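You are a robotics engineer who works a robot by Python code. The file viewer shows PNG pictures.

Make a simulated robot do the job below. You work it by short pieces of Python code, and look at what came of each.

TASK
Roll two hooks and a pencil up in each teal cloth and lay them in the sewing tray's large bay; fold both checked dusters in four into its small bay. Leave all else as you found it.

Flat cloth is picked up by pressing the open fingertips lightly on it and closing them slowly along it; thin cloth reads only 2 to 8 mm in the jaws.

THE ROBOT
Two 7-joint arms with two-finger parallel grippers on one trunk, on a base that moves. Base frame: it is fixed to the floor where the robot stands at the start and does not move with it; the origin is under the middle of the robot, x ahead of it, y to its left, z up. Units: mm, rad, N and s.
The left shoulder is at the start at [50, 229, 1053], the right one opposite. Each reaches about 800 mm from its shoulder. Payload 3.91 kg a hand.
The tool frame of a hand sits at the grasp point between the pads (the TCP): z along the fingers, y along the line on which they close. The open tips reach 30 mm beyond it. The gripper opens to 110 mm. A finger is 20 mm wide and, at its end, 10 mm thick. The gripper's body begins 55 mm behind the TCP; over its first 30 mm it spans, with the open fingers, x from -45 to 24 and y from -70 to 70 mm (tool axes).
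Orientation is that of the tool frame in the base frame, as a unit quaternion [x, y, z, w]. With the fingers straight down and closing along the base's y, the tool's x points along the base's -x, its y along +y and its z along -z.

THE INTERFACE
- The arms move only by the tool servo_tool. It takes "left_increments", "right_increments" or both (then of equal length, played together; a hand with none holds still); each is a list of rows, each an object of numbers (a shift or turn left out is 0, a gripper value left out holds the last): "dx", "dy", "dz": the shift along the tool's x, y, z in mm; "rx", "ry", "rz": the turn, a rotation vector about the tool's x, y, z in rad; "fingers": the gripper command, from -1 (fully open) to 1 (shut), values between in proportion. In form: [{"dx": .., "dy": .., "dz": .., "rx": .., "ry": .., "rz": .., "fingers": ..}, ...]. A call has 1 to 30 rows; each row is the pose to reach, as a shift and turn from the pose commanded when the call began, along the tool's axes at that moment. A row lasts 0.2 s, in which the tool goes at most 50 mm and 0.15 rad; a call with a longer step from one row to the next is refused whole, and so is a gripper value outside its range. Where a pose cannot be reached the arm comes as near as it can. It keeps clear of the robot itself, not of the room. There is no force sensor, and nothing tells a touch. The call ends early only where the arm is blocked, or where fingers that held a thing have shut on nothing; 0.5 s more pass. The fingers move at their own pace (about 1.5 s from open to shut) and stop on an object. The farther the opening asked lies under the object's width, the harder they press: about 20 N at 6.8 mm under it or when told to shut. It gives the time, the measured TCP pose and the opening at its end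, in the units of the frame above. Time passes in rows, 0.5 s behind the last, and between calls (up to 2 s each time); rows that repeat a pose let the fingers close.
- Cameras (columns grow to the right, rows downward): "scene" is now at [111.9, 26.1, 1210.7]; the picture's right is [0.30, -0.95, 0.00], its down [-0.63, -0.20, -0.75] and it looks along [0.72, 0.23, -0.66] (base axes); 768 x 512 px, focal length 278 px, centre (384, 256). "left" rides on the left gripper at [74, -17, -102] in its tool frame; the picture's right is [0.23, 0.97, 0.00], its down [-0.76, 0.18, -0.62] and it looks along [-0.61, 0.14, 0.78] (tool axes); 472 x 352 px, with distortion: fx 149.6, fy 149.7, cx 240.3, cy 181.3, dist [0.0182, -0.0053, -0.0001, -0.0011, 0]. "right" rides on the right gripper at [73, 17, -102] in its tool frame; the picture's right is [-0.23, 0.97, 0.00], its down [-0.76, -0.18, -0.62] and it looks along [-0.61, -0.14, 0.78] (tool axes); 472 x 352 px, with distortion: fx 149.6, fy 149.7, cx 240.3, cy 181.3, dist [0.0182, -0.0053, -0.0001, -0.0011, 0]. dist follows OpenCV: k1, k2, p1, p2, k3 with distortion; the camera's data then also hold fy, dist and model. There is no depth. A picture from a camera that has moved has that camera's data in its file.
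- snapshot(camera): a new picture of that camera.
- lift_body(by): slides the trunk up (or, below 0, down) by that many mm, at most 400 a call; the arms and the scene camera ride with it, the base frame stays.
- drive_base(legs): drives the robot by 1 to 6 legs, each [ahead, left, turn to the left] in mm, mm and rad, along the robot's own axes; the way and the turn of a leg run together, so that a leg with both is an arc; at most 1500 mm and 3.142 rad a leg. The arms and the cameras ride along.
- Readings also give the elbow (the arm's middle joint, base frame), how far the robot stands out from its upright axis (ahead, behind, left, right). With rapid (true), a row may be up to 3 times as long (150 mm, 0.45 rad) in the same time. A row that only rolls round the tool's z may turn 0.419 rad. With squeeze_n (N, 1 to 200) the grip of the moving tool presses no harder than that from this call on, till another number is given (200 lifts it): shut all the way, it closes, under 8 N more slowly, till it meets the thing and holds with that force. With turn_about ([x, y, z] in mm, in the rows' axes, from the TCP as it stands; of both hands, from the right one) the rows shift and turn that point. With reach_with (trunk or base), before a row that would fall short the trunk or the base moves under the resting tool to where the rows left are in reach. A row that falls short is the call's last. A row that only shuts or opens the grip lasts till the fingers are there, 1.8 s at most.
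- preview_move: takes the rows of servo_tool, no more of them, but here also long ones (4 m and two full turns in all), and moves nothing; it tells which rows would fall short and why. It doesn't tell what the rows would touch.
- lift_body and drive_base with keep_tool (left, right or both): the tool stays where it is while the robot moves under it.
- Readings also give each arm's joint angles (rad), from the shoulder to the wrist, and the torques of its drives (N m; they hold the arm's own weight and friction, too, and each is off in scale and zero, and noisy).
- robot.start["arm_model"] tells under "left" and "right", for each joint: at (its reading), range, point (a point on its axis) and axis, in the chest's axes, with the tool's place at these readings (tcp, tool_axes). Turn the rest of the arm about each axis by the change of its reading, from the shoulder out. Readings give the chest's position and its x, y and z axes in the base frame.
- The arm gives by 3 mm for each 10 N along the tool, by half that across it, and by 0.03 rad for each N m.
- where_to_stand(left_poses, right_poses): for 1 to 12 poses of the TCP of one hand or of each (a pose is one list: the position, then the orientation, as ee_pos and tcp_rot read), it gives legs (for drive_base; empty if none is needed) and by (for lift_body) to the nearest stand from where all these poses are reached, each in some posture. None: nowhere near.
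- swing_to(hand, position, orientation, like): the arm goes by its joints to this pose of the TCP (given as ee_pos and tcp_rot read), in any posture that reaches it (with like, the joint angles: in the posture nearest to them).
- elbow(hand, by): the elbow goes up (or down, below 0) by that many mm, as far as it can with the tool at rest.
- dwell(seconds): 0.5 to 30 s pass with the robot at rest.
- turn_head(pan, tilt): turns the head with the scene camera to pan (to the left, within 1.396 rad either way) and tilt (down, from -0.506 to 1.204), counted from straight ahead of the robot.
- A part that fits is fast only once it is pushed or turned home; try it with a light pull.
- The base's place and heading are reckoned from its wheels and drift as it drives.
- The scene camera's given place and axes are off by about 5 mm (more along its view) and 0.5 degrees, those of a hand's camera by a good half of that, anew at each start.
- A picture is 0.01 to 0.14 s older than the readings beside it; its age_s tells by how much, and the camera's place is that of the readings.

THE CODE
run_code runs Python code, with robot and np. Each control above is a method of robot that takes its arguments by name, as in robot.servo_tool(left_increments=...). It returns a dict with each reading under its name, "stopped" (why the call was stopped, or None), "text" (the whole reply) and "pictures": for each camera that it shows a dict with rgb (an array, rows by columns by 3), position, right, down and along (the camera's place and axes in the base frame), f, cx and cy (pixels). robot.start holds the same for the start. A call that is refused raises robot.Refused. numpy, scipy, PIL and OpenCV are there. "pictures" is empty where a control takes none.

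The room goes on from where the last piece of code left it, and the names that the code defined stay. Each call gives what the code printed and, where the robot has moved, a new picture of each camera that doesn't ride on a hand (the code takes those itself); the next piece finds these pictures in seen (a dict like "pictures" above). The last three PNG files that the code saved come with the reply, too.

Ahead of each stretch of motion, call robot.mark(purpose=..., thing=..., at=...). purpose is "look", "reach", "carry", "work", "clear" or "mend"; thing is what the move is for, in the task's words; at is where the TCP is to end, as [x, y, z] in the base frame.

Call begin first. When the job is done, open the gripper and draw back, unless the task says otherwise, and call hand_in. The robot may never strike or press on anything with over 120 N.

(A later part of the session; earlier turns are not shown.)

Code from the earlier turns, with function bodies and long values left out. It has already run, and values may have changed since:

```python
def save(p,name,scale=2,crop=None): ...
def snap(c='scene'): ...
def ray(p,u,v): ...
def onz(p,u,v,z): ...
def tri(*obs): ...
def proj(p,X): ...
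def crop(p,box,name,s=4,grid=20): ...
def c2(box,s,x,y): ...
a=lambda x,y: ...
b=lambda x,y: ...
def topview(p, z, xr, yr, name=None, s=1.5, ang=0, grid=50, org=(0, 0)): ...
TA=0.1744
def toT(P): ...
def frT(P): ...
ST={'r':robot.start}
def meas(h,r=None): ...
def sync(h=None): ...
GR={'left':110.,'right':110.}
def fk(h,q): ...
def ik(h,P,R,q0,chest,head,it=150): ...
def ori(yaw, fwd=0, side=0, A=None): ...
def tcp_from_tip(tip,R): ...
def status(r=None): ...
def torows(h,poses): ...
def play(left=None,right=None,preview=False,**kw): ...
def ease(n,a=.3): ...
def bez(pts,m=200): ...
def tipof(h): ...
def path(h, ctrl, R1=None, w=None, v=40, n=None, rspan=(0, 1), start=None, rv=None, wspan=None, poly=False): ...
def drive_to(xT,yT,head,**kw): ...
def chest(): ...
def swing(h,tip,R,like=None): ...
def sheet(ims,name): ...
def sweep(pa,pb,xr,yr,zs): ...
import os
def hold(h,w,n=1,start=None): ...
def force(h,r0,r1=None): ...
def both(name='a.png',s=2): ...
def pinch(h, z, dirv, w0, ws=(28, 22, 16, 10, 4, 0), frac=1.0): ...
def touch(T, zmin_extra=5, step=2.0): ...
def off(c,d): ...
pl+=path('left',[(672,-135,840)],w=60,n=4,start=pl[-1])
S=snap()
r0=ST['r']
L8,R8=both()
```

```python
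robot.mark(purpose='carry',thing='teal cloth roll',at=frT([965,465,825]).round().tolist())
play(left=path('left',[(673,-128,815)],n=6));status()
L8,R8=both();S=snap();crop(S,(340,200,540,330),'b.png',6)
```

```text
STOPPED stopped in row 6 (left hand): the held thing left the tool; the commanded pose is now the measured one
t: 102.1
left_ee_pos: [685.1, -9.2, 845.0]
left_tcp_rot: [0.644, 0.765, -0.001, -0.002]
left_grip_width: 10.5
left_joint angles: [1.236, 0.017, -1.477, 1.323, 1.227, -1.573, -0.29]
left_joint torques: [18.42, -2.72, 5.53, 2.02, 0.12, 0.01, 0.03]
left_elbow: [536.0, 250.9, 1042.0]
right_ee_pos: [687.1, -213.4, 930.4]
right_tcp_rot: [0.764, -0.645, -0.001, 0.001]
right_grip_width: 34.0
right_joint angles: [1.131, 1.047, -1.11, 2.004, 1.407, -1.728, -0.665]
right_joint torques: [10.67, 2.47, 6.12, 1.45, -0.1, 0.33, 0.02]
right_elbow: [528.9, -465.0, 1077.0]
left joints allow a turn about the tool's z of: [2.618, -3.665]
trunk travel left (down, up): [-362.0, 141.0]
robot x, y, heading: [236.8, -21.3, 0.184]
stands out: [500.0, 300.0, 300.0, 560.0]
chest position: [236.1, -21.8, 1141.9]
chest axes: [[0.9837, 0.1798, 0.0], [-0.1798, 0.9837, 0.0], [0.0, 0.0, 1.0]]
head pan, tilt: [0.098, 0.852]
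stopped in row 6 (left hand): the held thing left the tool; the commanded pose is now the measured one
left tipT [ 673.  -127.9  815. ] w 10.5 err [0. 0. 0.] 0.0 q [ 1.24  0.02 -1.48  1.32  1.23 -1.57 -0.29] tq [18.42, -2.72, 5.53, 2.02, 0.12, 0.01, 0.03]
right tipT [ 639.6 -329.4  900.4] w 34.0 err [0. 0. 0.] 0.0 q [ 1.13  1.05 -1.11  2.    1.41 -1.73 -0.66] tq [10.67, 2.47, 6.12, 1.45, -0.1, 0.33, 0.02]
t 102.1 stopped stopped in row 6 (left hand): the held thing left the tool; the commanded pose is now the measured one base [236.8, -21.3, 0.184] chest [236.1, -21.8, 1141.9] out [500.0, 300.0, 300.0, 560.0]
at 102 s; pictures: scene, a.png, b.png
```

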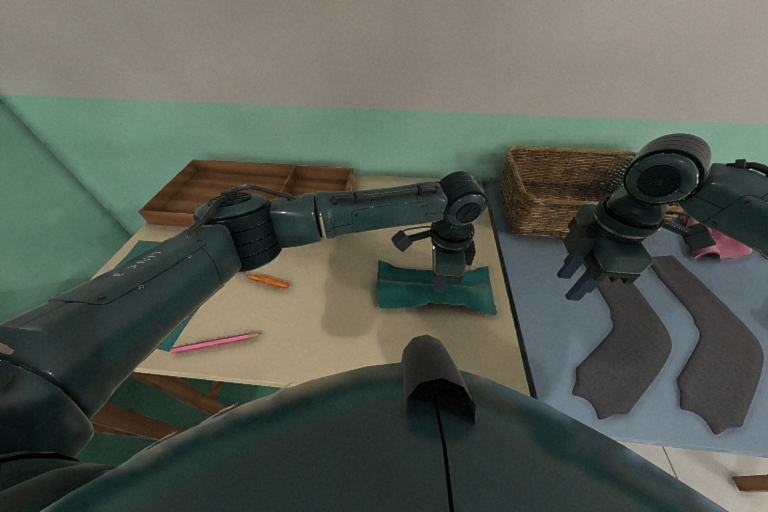

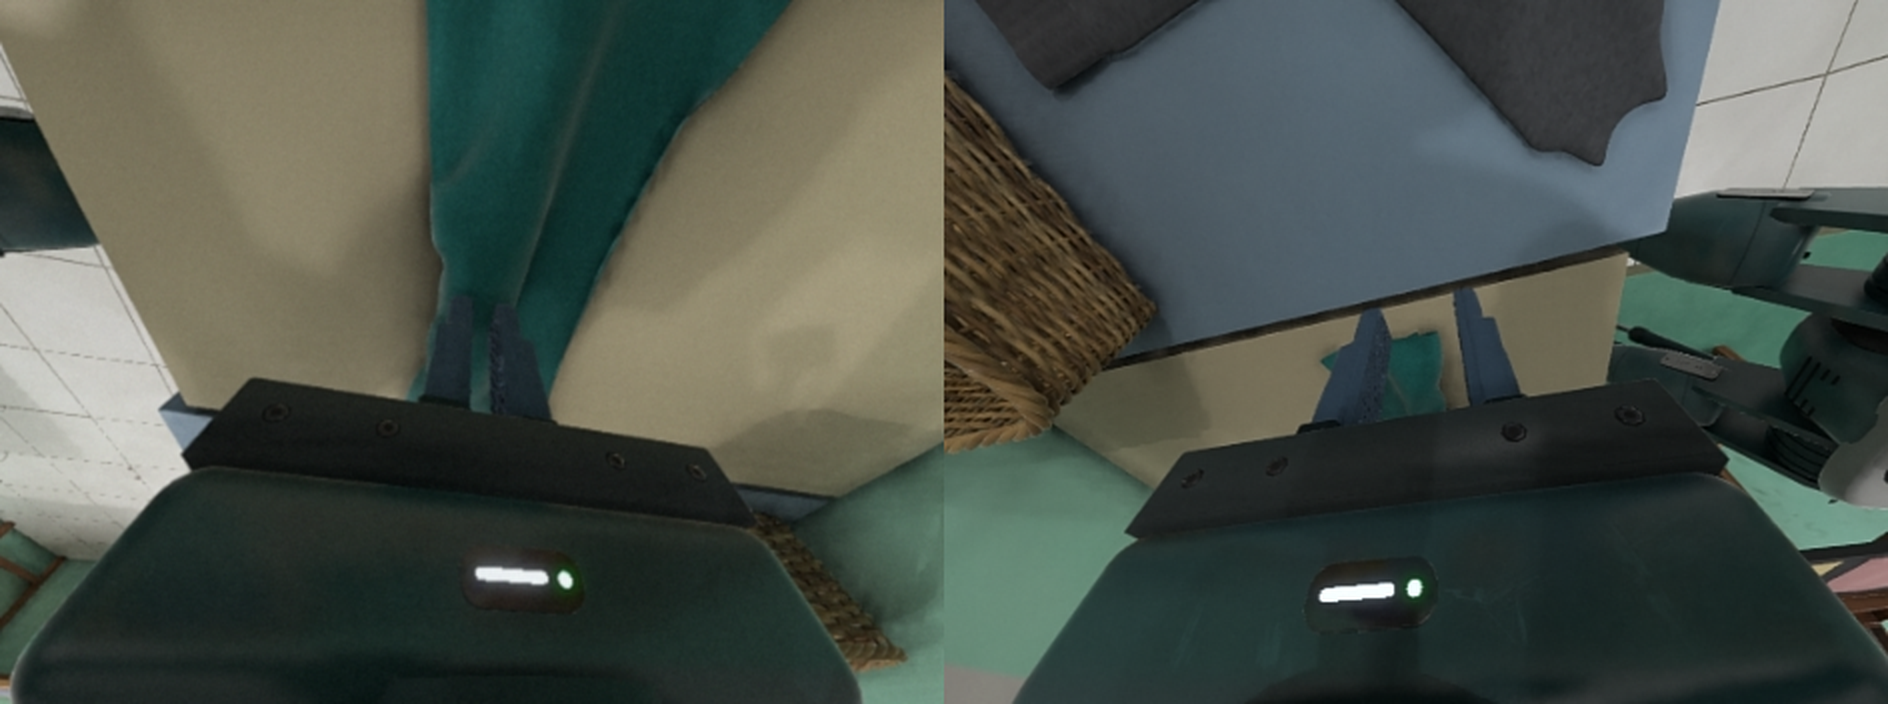

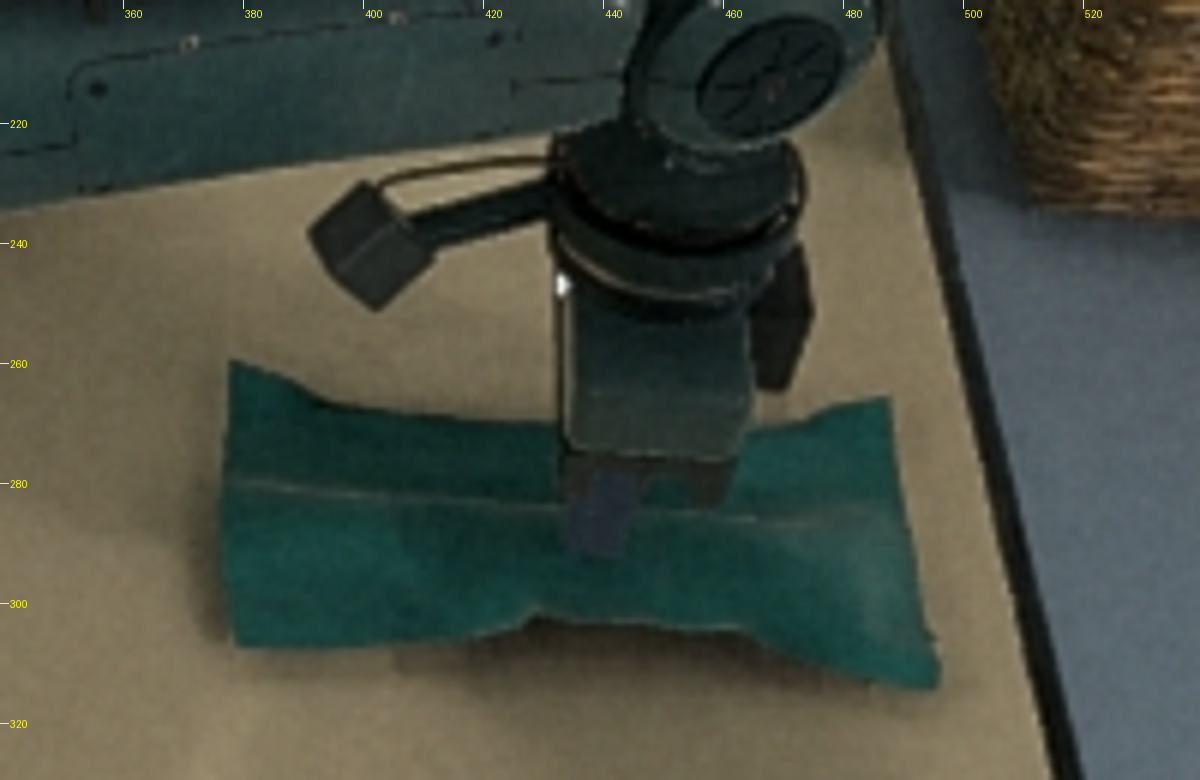

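```python
robot.mark(purpose='mend',thing='teal cloth roll',at=frT([667,-10,810]).round().tolist())
GR['left']=11
pl=path('left',[(673,-128,850),(667,-8,860),(667,-8,822)],ori(180),w=36,wspan=(.1,.5))
pr=path('right',[(660,-280,890),(675,-243,860),(675,-243,824)],ori(180),w=36,n=len(pl))
play(left=pl,right=pr,squeeze_n=200);status()
L8,R8=both();S=snap();crop(S,(340,220,540,350),'b.png',6)
def tv2(L,R,z,xr,yl,yr,name='c.png',s=3):
    topview(L,z,xr,yl,'c1.png',s,ang=TA);topview(R,z+2,xr,yr,'c2.png',s,ang=TA);sheet(['c1.png','c2.png'],name);os.remove('c1.png');os.remove('c2.png')
tv2(L8,R8,785,(580,780),(-140,60),(-310,-110))
```

```text
left tipT [667.   -8.4 821.7] w 36.0 err [-0.  -0.4 -0.3] 0.002 q [ 1.08  0.37 -1.27  1.67  1.13 -1.71  1.2 ] tq [18.41, -0.26, 6.24, 4.16, 0.12, -0.11, 0.03]
right tipT [ 674.5 -243.4  823.8] w 37.0 err [-0.4 -0.4 -0.2] 0.004 q [ 0.97  0.71 -1.11  1.8   1.15 -1.71  0.96] tq [12.59, 1.44, 5.79, 2.55, -0.02, 0.32, 0.03]
t 105.4 stopped None base [236.8, -21.3, 0.184] chest [236.1, -21.8, 1142.4] out [490.0, 300.0, 390.0, 490.0]
at 105 s; pictures: scene, a.png, b.png, c.png
```

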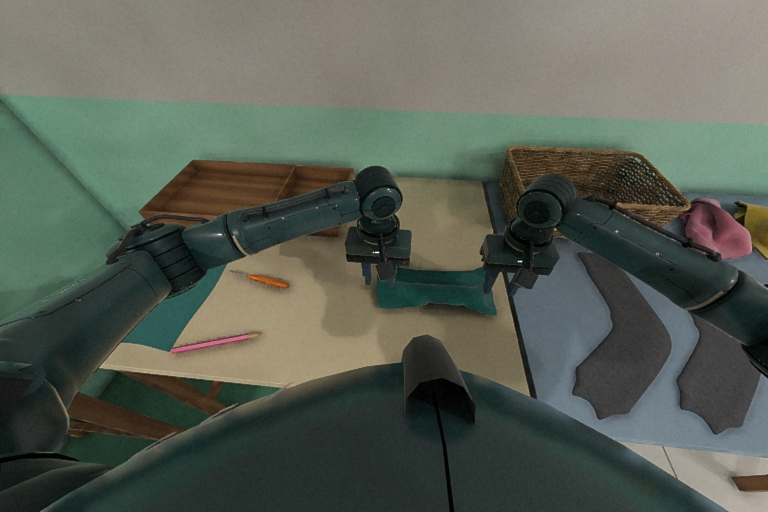

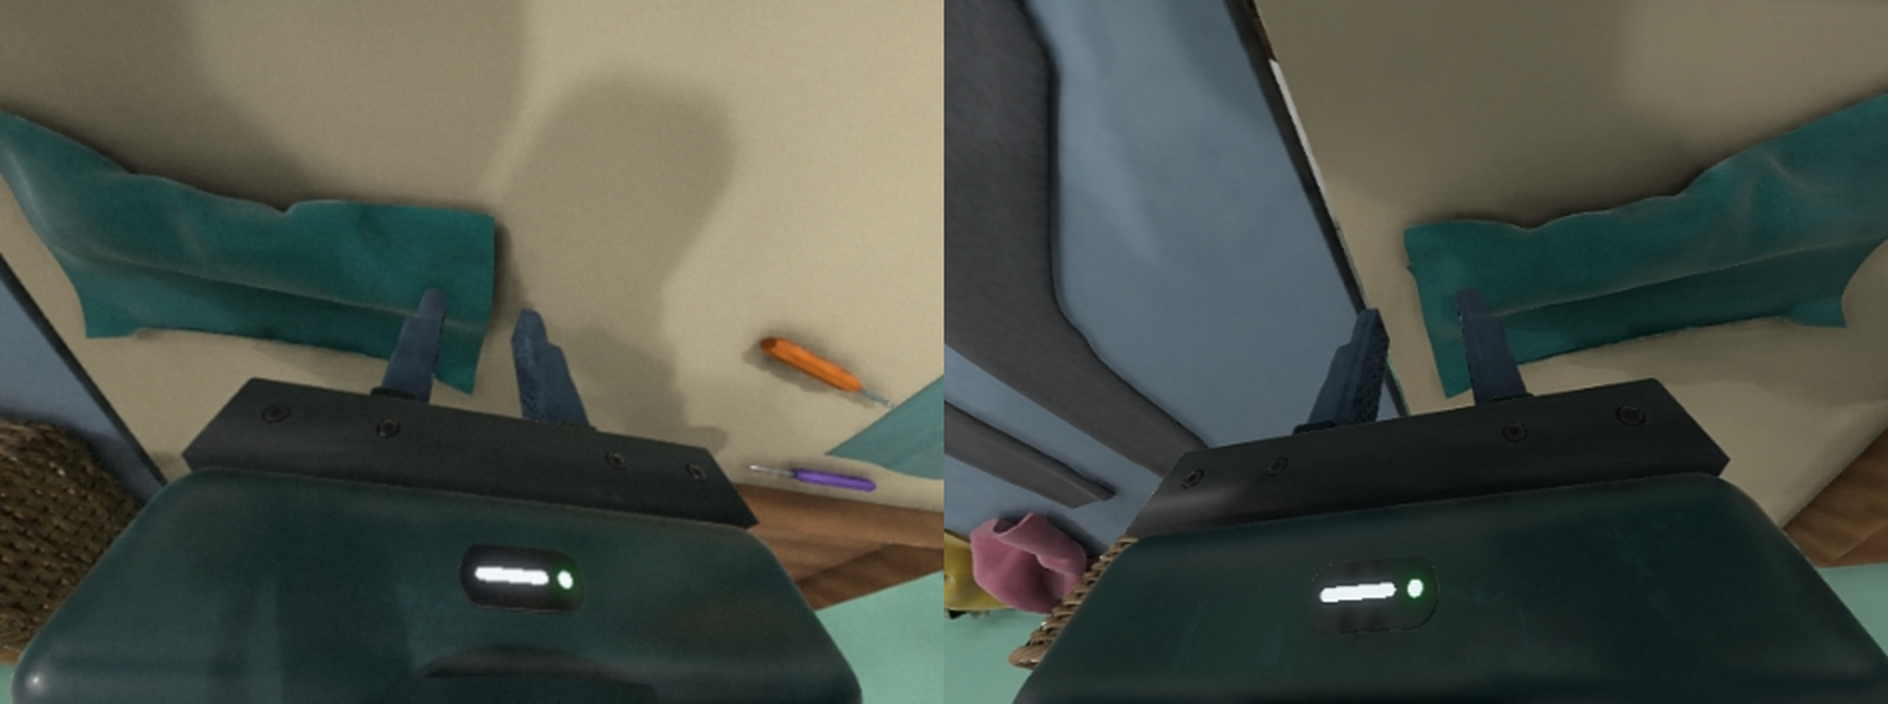

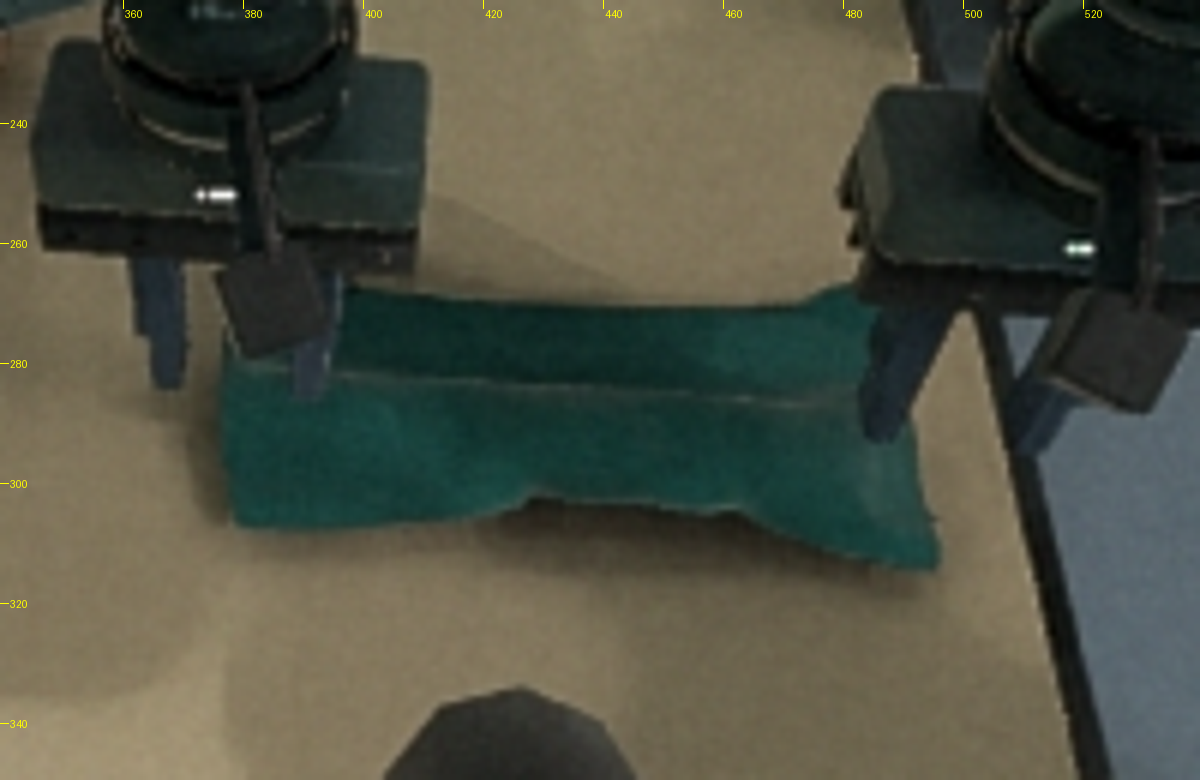

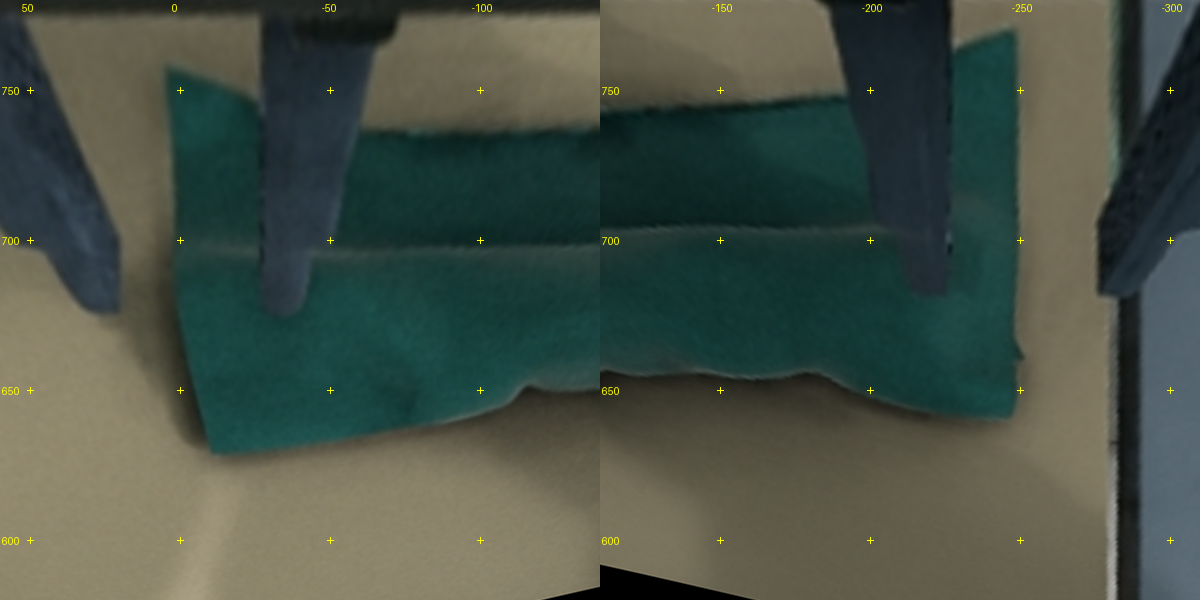

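```python
play(left=path('left',[(666,-9,795)],n=2),right=path('right',[(673,-241.5,797)],n=2))
touch({'left':(666,-9,778),'right':(673,-241.5,780)});status()
L8,R8=both()
```

```text
left z 781.3 e 3.3 F [-0.2  0.6 -7.7]
right z 783.0 e 3.0 F [-0.5 -0.8 -5.7]
left tipT [665.9 -10.  781.3] w 35.8 err [-0.1 -0.8  3.3] 0.007 q [ 1.02  0.36 -1.31  1.62  1.06 -1.63  1.16] tq [13.48, -0.15, 4.26, 2.99, -0.01, 0.08, 0.06]
right tipT [ 673.6 -241.   783. ] w 37.2 err [0.6 0.4 3. ] 0.006 q [ 0.92  0.7  -1.16  1.76  1.09 -1.61  0.95] tq [8.87, 2.22, 4.02, 1.88, -0.07, 0.11, 0.02]
t 107.2 stopped None base [236.8, -21.3, 0.184] chest [235.5, -21.8, 1142.4] out [490.0, 300.0, 390.0, 490.0]
at 107 s; pictures: scene, a.png
```

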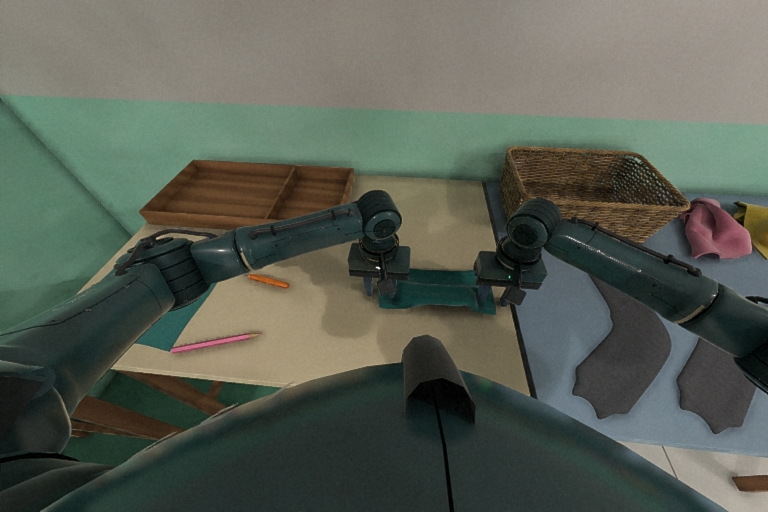

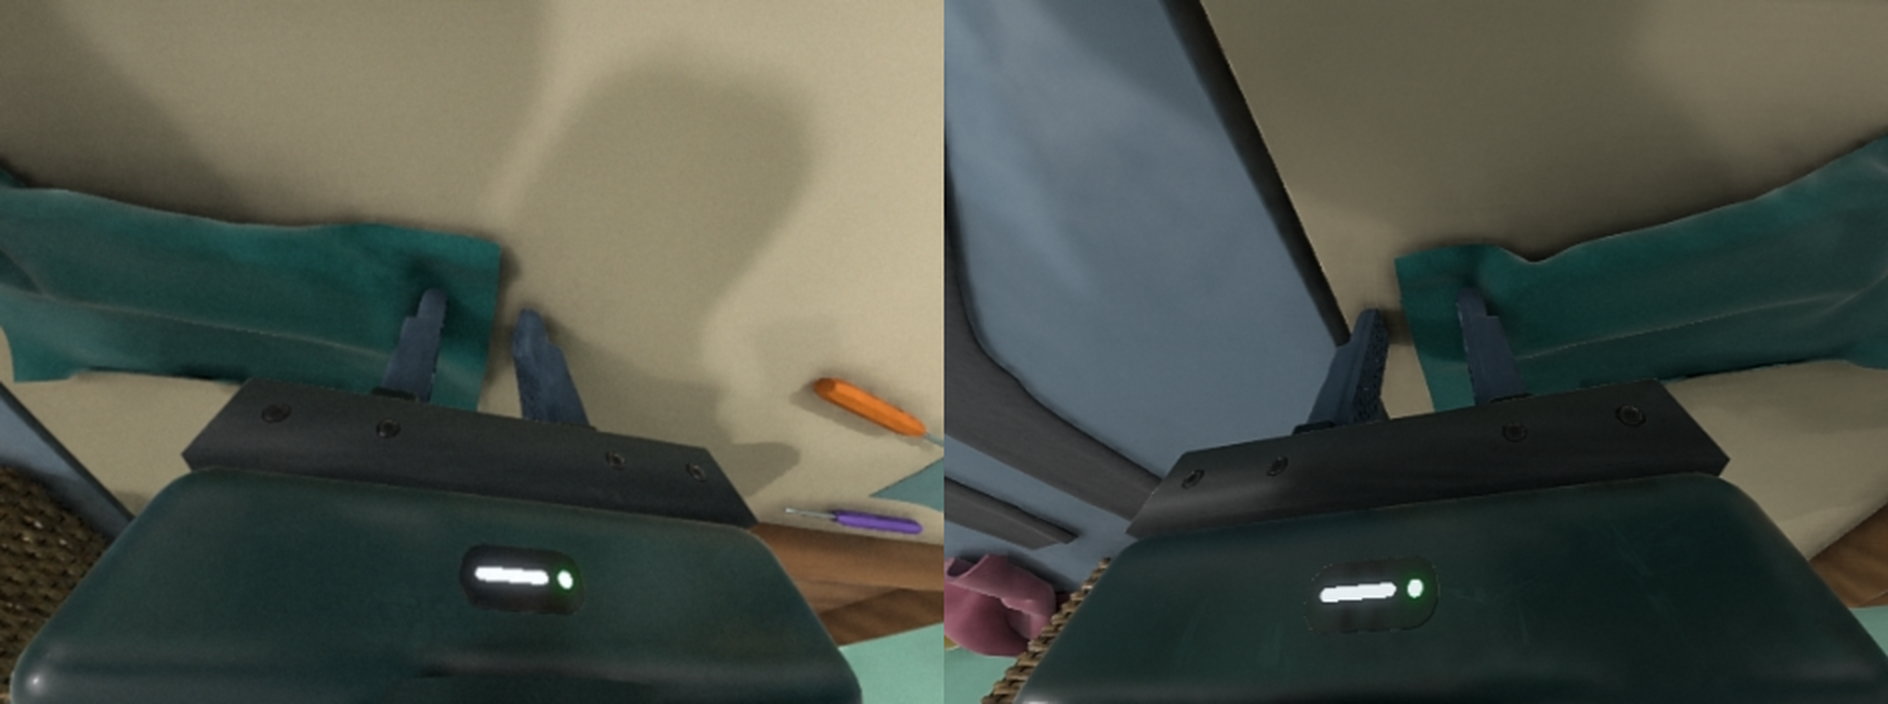

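```python
play(left=pinch('left',778.5,(0,-1,0),36,ws=(30,24,18,12,0)),right=pinch('right',780.5,(0,1,0),36,ws=(30,24,18,12,0)));status()
L8,R8=both('b.png')
if min(ST['r']['left_grip_width'],ST['r']['right_grip_width'])>1:
    robot.mark(purpose='carry',thing='teal cloth roll',at=frT([935,565,825]).round().tolist())
    play(left=path('left',[tipof('left')+(0,-2,32)],n=5),right=path('right',[tipof('right')+(0,2,32)],n=5));status()
L9,R9=both();S=snap();crop(S,(340,220,540,350),'c.png',6)
```

```text
left tipT [666.6 -25.  781.4] w 6.2 err [0.4 0.6 2.9] 0.008 q [ 1.02  0.32 -1.31  1.59  1.05 -1.64  1.18] tq [14.38, -1.76, 3.81, 2.94, 0.01, 0.31, 0.13]
right tipT [ 673.3 -225.8  782.9] w 8.0 err [ 0.2 -0.9  2.4] 0.006 q [ 0.92  0.66 -1.17  1.75  1.08 -1.63  0.98] tq [9.87, -0.09, 3.58, 2.15, 0.08, 0.5, 0.08]
t 110.1 stopped None base [236.8, -21.3, 0.184] chest [235.4, -21.8, 1142.2] out [490.0, 300.0, 370.0, 480.0]
left tipT [665.7 -27.8 811.1] w 2.5 err [-0.4 -0.2  0.6] 0.006 q [ 1.08  0.32 -1.3   1.63  1.11 -1.68  1.21] tq [18.47, -1.04, 5.7, 3.86, 0.04, -0.05, 0.14]
right tipT [ 672.5 -223.4  813. ] w 8.0 err [-0.5 -0.5  0.5] 0.006 q [ 0.97  0.66 -1.14  1.79  1.13 -1.7   1.01] tq [12.78, 1.43, 6.1, 2.44, -0.03, 0.3, 0.03]
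t 111.6 stopped None base [236.8, -21.3, 0.184] chest [235.9, -21.6, 1141.9] out [490.0, 300.0, 370.0, 480.0]
at 112 s; pictures: scene, b.png, a.png, c.png
```

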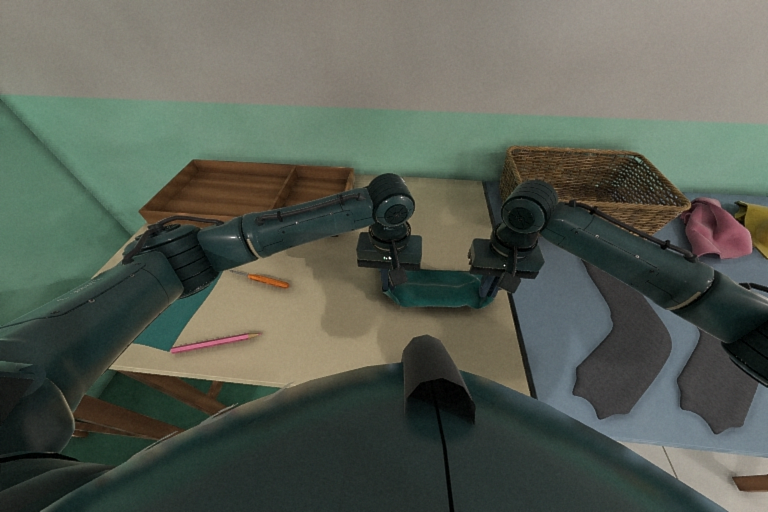

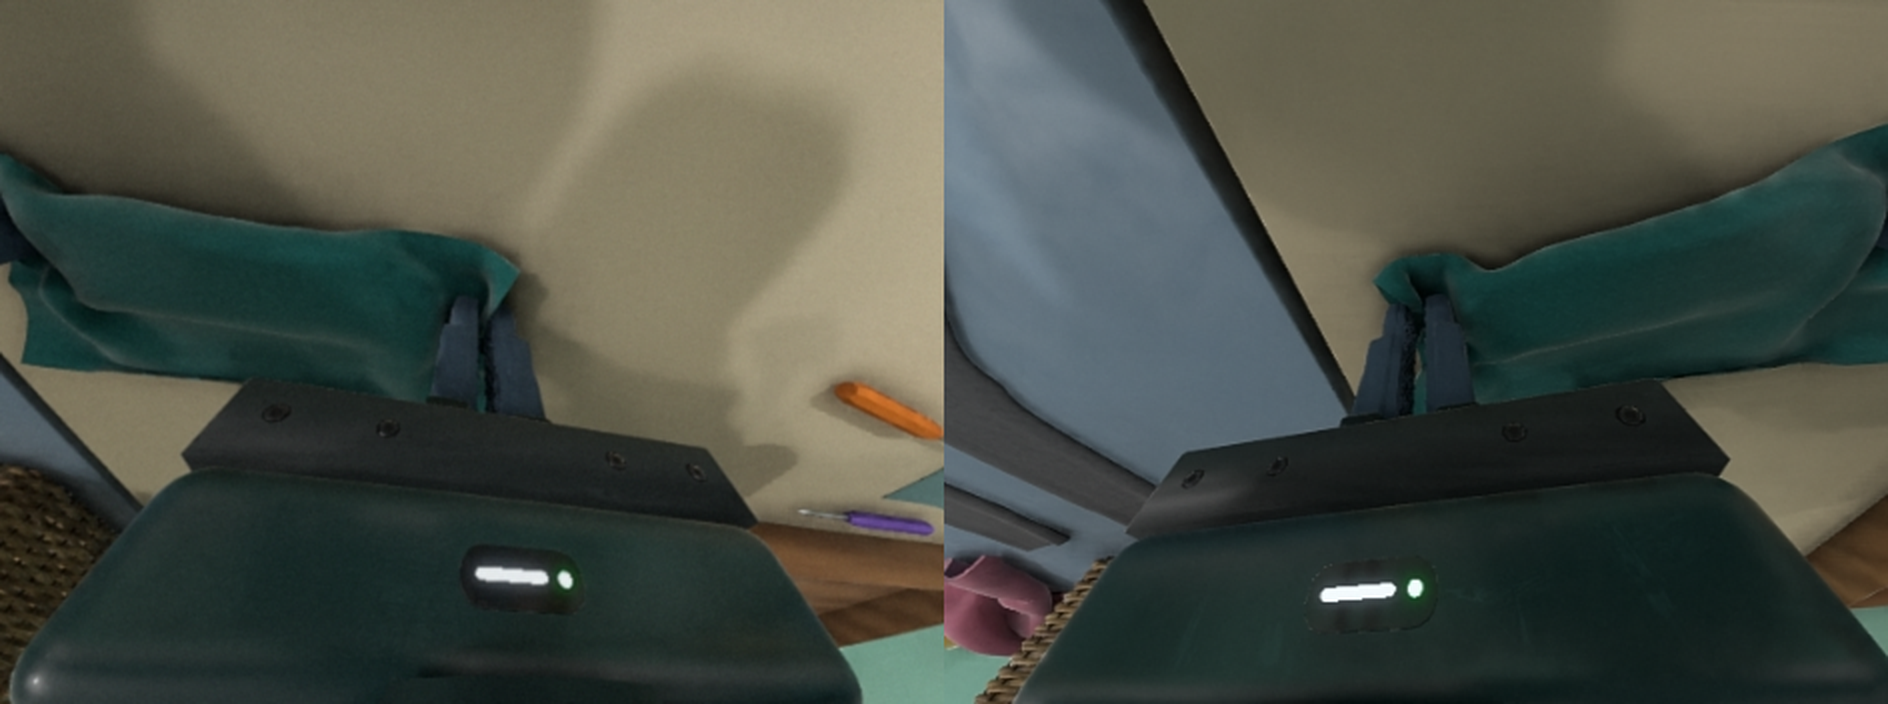

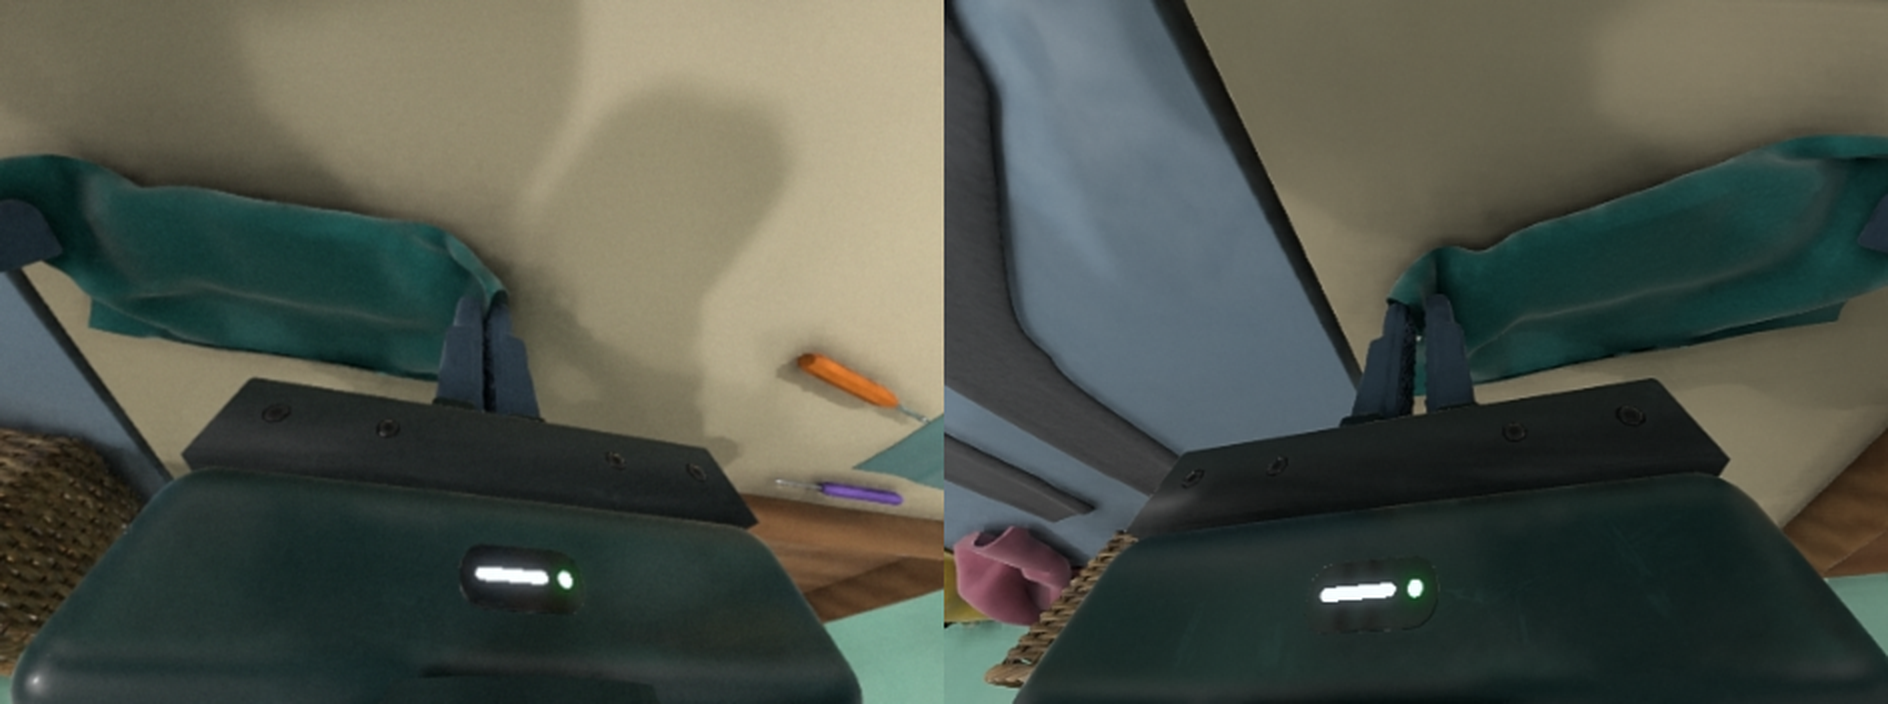

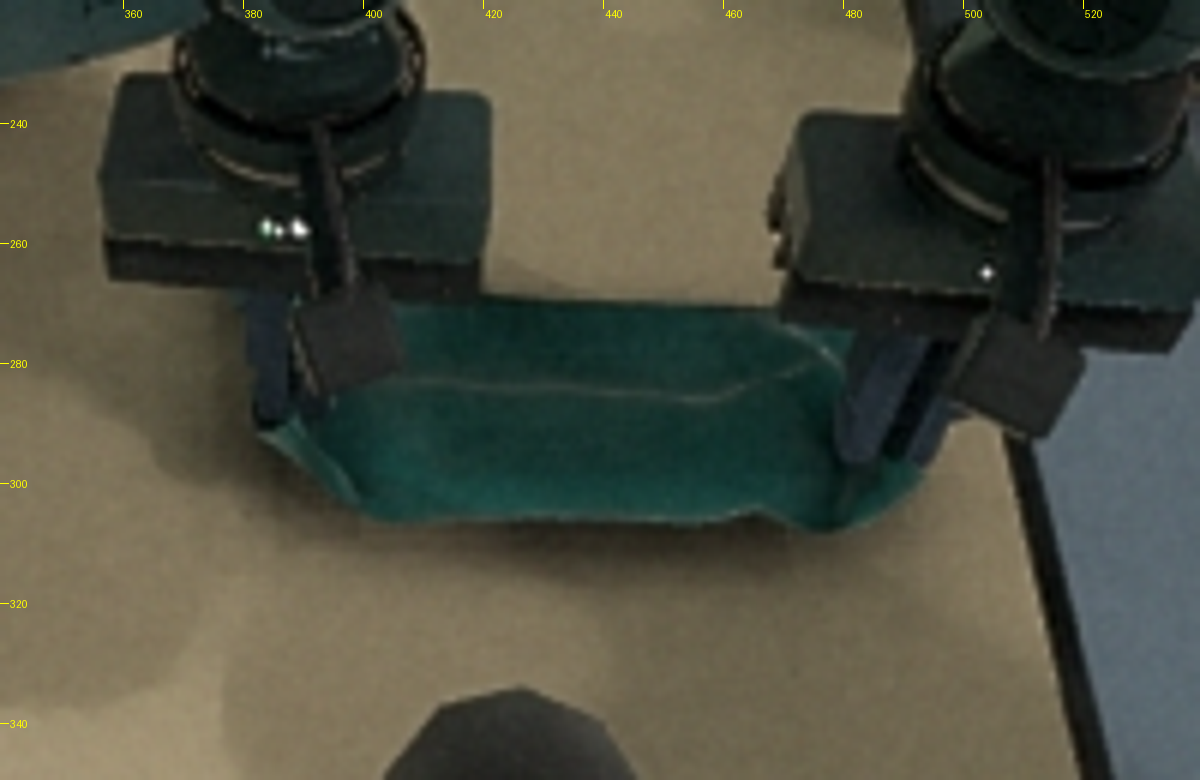

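```python
crop(L9,(170,90,290,200),'a.png',9);crop(R9,(190,100,310,210),'b.png',9)
```

```text
at 112 s; pictures: a.png, b.png
```

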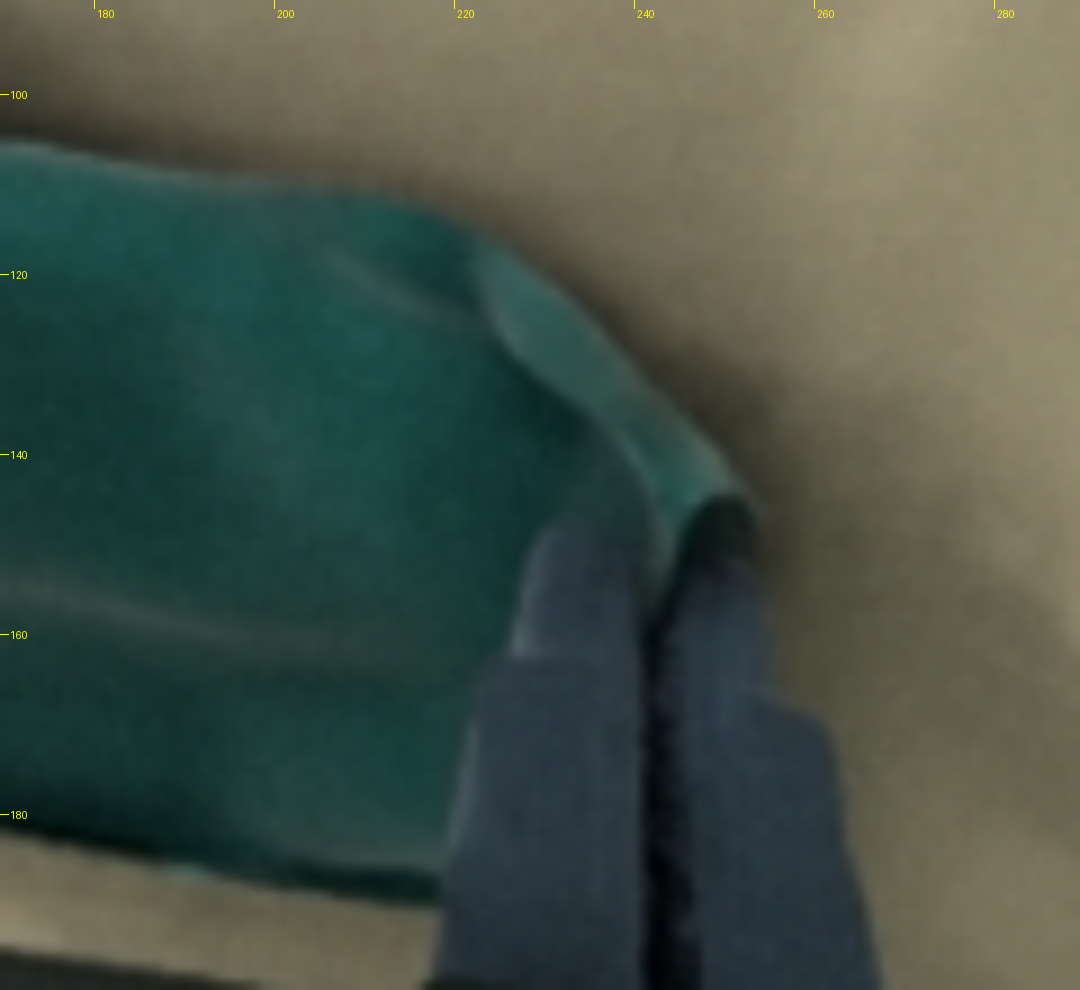

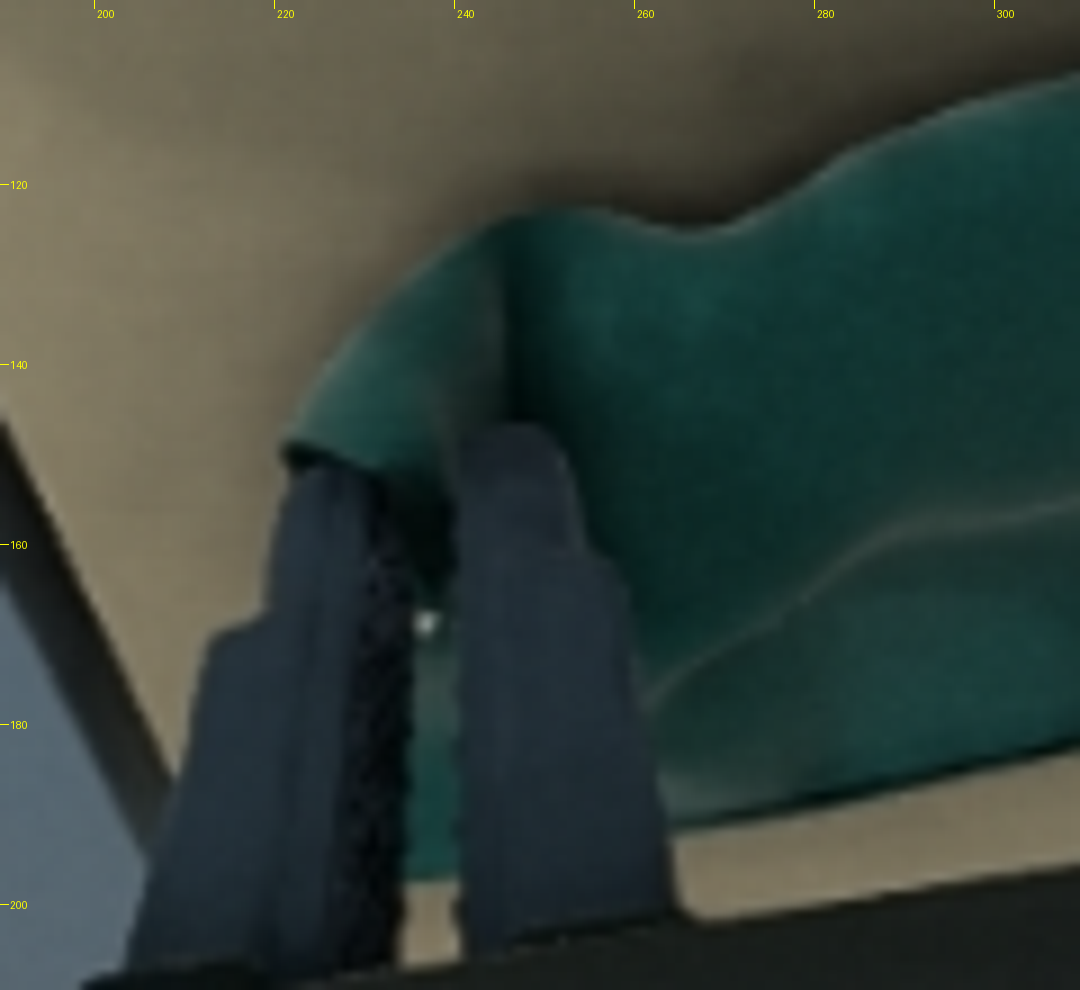

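```python
play(left=path('left',[tipof('left')+(0,4,45)],n=6),right=path('right',[tipof('right')+(0,-2,45)],n=6));status()
L9,R9=both();S=snap();crop(S,(340,220,540,350),'c.png',6)
```

```text
left tipT [666.6 -23.3 855.6] w 2.5 err [0.5 0.3 0.1] 0.006 q [ 1.14  0.33 -1.24  1.68  1.17 -1.77  1.24] tq [18.59, -1.97, 6.02, 3.29, 0.09, -0.09, 0.15]
right tipT [ 672.4 -225.5  857.3] w 8.0 err [-0.5 -0.6 -0.2] 0.006 q [ 1.03  0.67 -1.09  1.83  1.2  -1.79  1.03] tq [12.57, 1.02, 5.93, 1.7, -0.08, 0.29, 0.01]
t 113.3 stopped None base [236.8, -21.3, 0.184] chest [236.0, -21.6, 1141.9] out [490.0, 300.0, 370.0, 480.0]
at 114 s; pictures: scene, a.png, c.png
```

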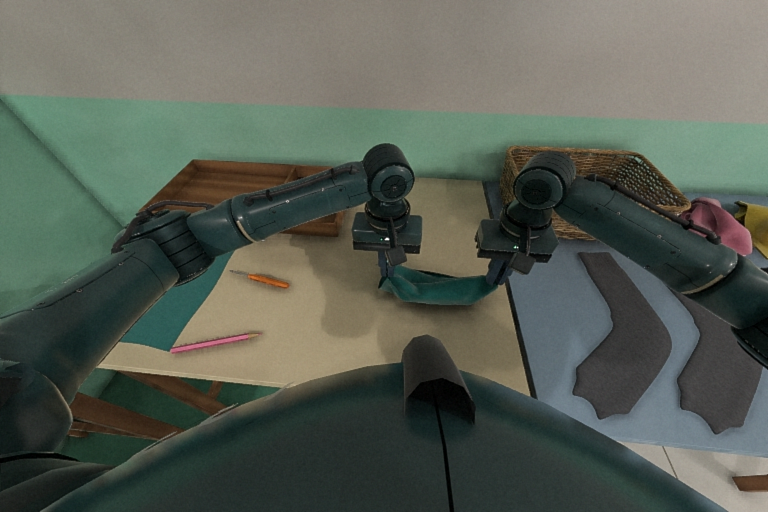

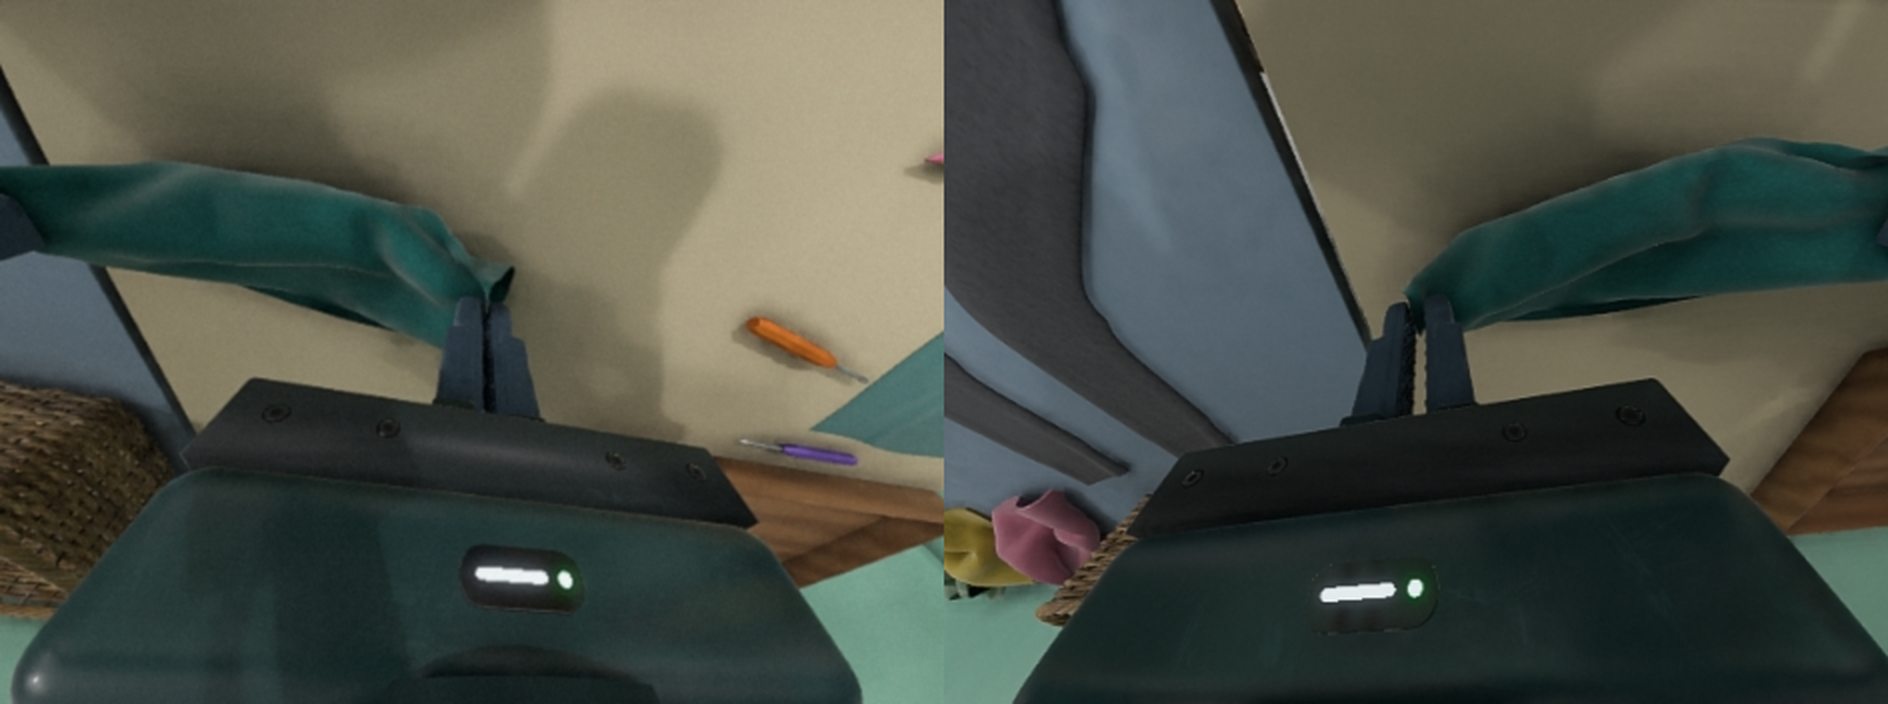

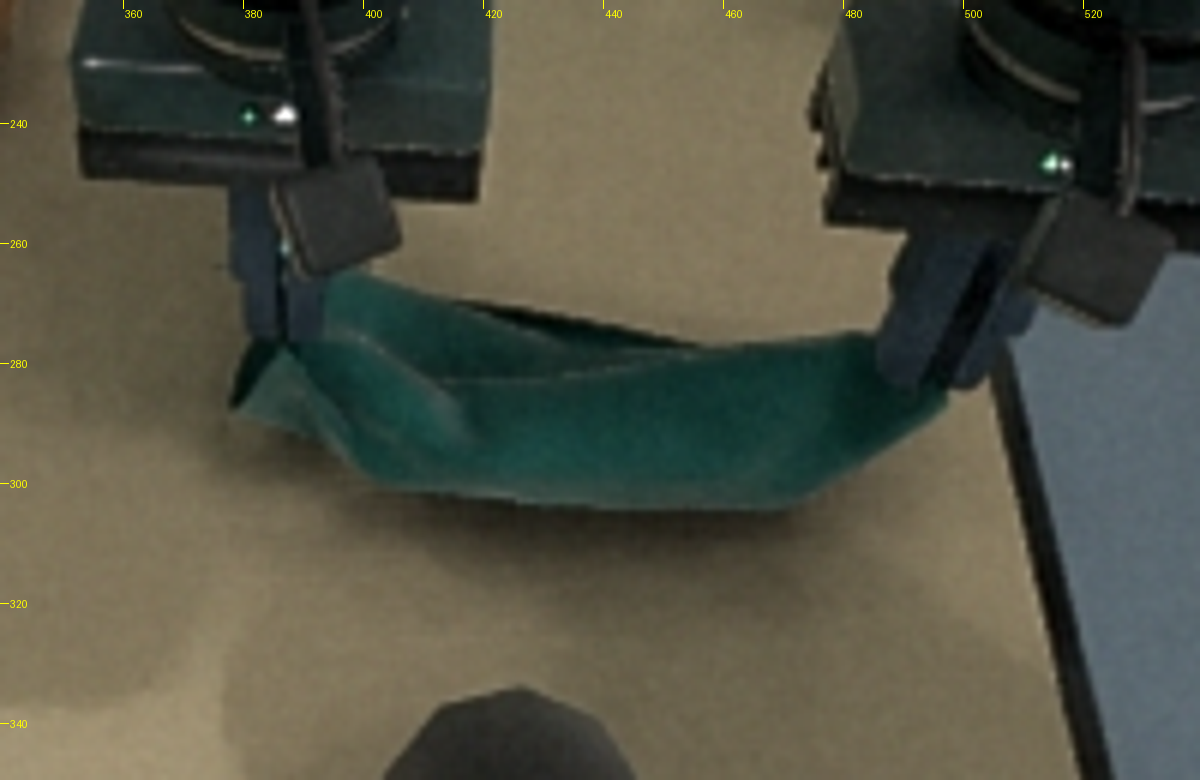

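```python
status()
L9=snap('left');R9=snap('right');S=snap()
def enh(p,box,name,s=5,g=1.8):
    q=dict(p);q['rgb']=np.clip(255*(p['rgb']/255.*g)**0.9,0,255).astype(np.uint8);crop(q,box,name,s)
enh(L9,(0,50,290,200),'a.png');enh(R9,(200,40,472,200),'b.png')
print('near-left bend',tri((S,402,300),(L9,210,104)))
print('near-right bend',tri((S,473,303),(R9,260,116)))
print('left corner',tri((S,377.5,287),(L9,257,133)))
```

```text
left tipT [666.6 -23.3 855.6] w 2.5 err [0.5 0.3 0.1] 0.006 q [ 1.14  0.33 -1.24  1.68  1.17 -1.77  1.24] tq [18.59, -1.97, 6.02, 3.29, 0.09, -0.09, 0.15]
right tipT [ 672.4 -225.5  857.3] w 8.0 err [-0.5 -0.6 -0.2] 0.006 q [ 1.03  0.67 -1.09  1.83  1.2  -1.79  1.03] tq [12.57, 1.02, 5.93, 1.7, -0.08, 0.29, 0.01]
t 113.3 stopped None base [236.8, -21.3, 0.184] chest [236.0, -21.6, 1141.9] out [490.0, 300.0, 370.0, 480.0]
near-left bend (array([629.7,  50.3, 832.7]), [1.5, 1.5])
near-right bend (array([673.6, -82.4, 813.4]), [1.1, 1.1])
left corner (array([632.8,  99.6, 850.1]), [2.0, 2.0])
at 115 s; pictures: a.png, b.png
```

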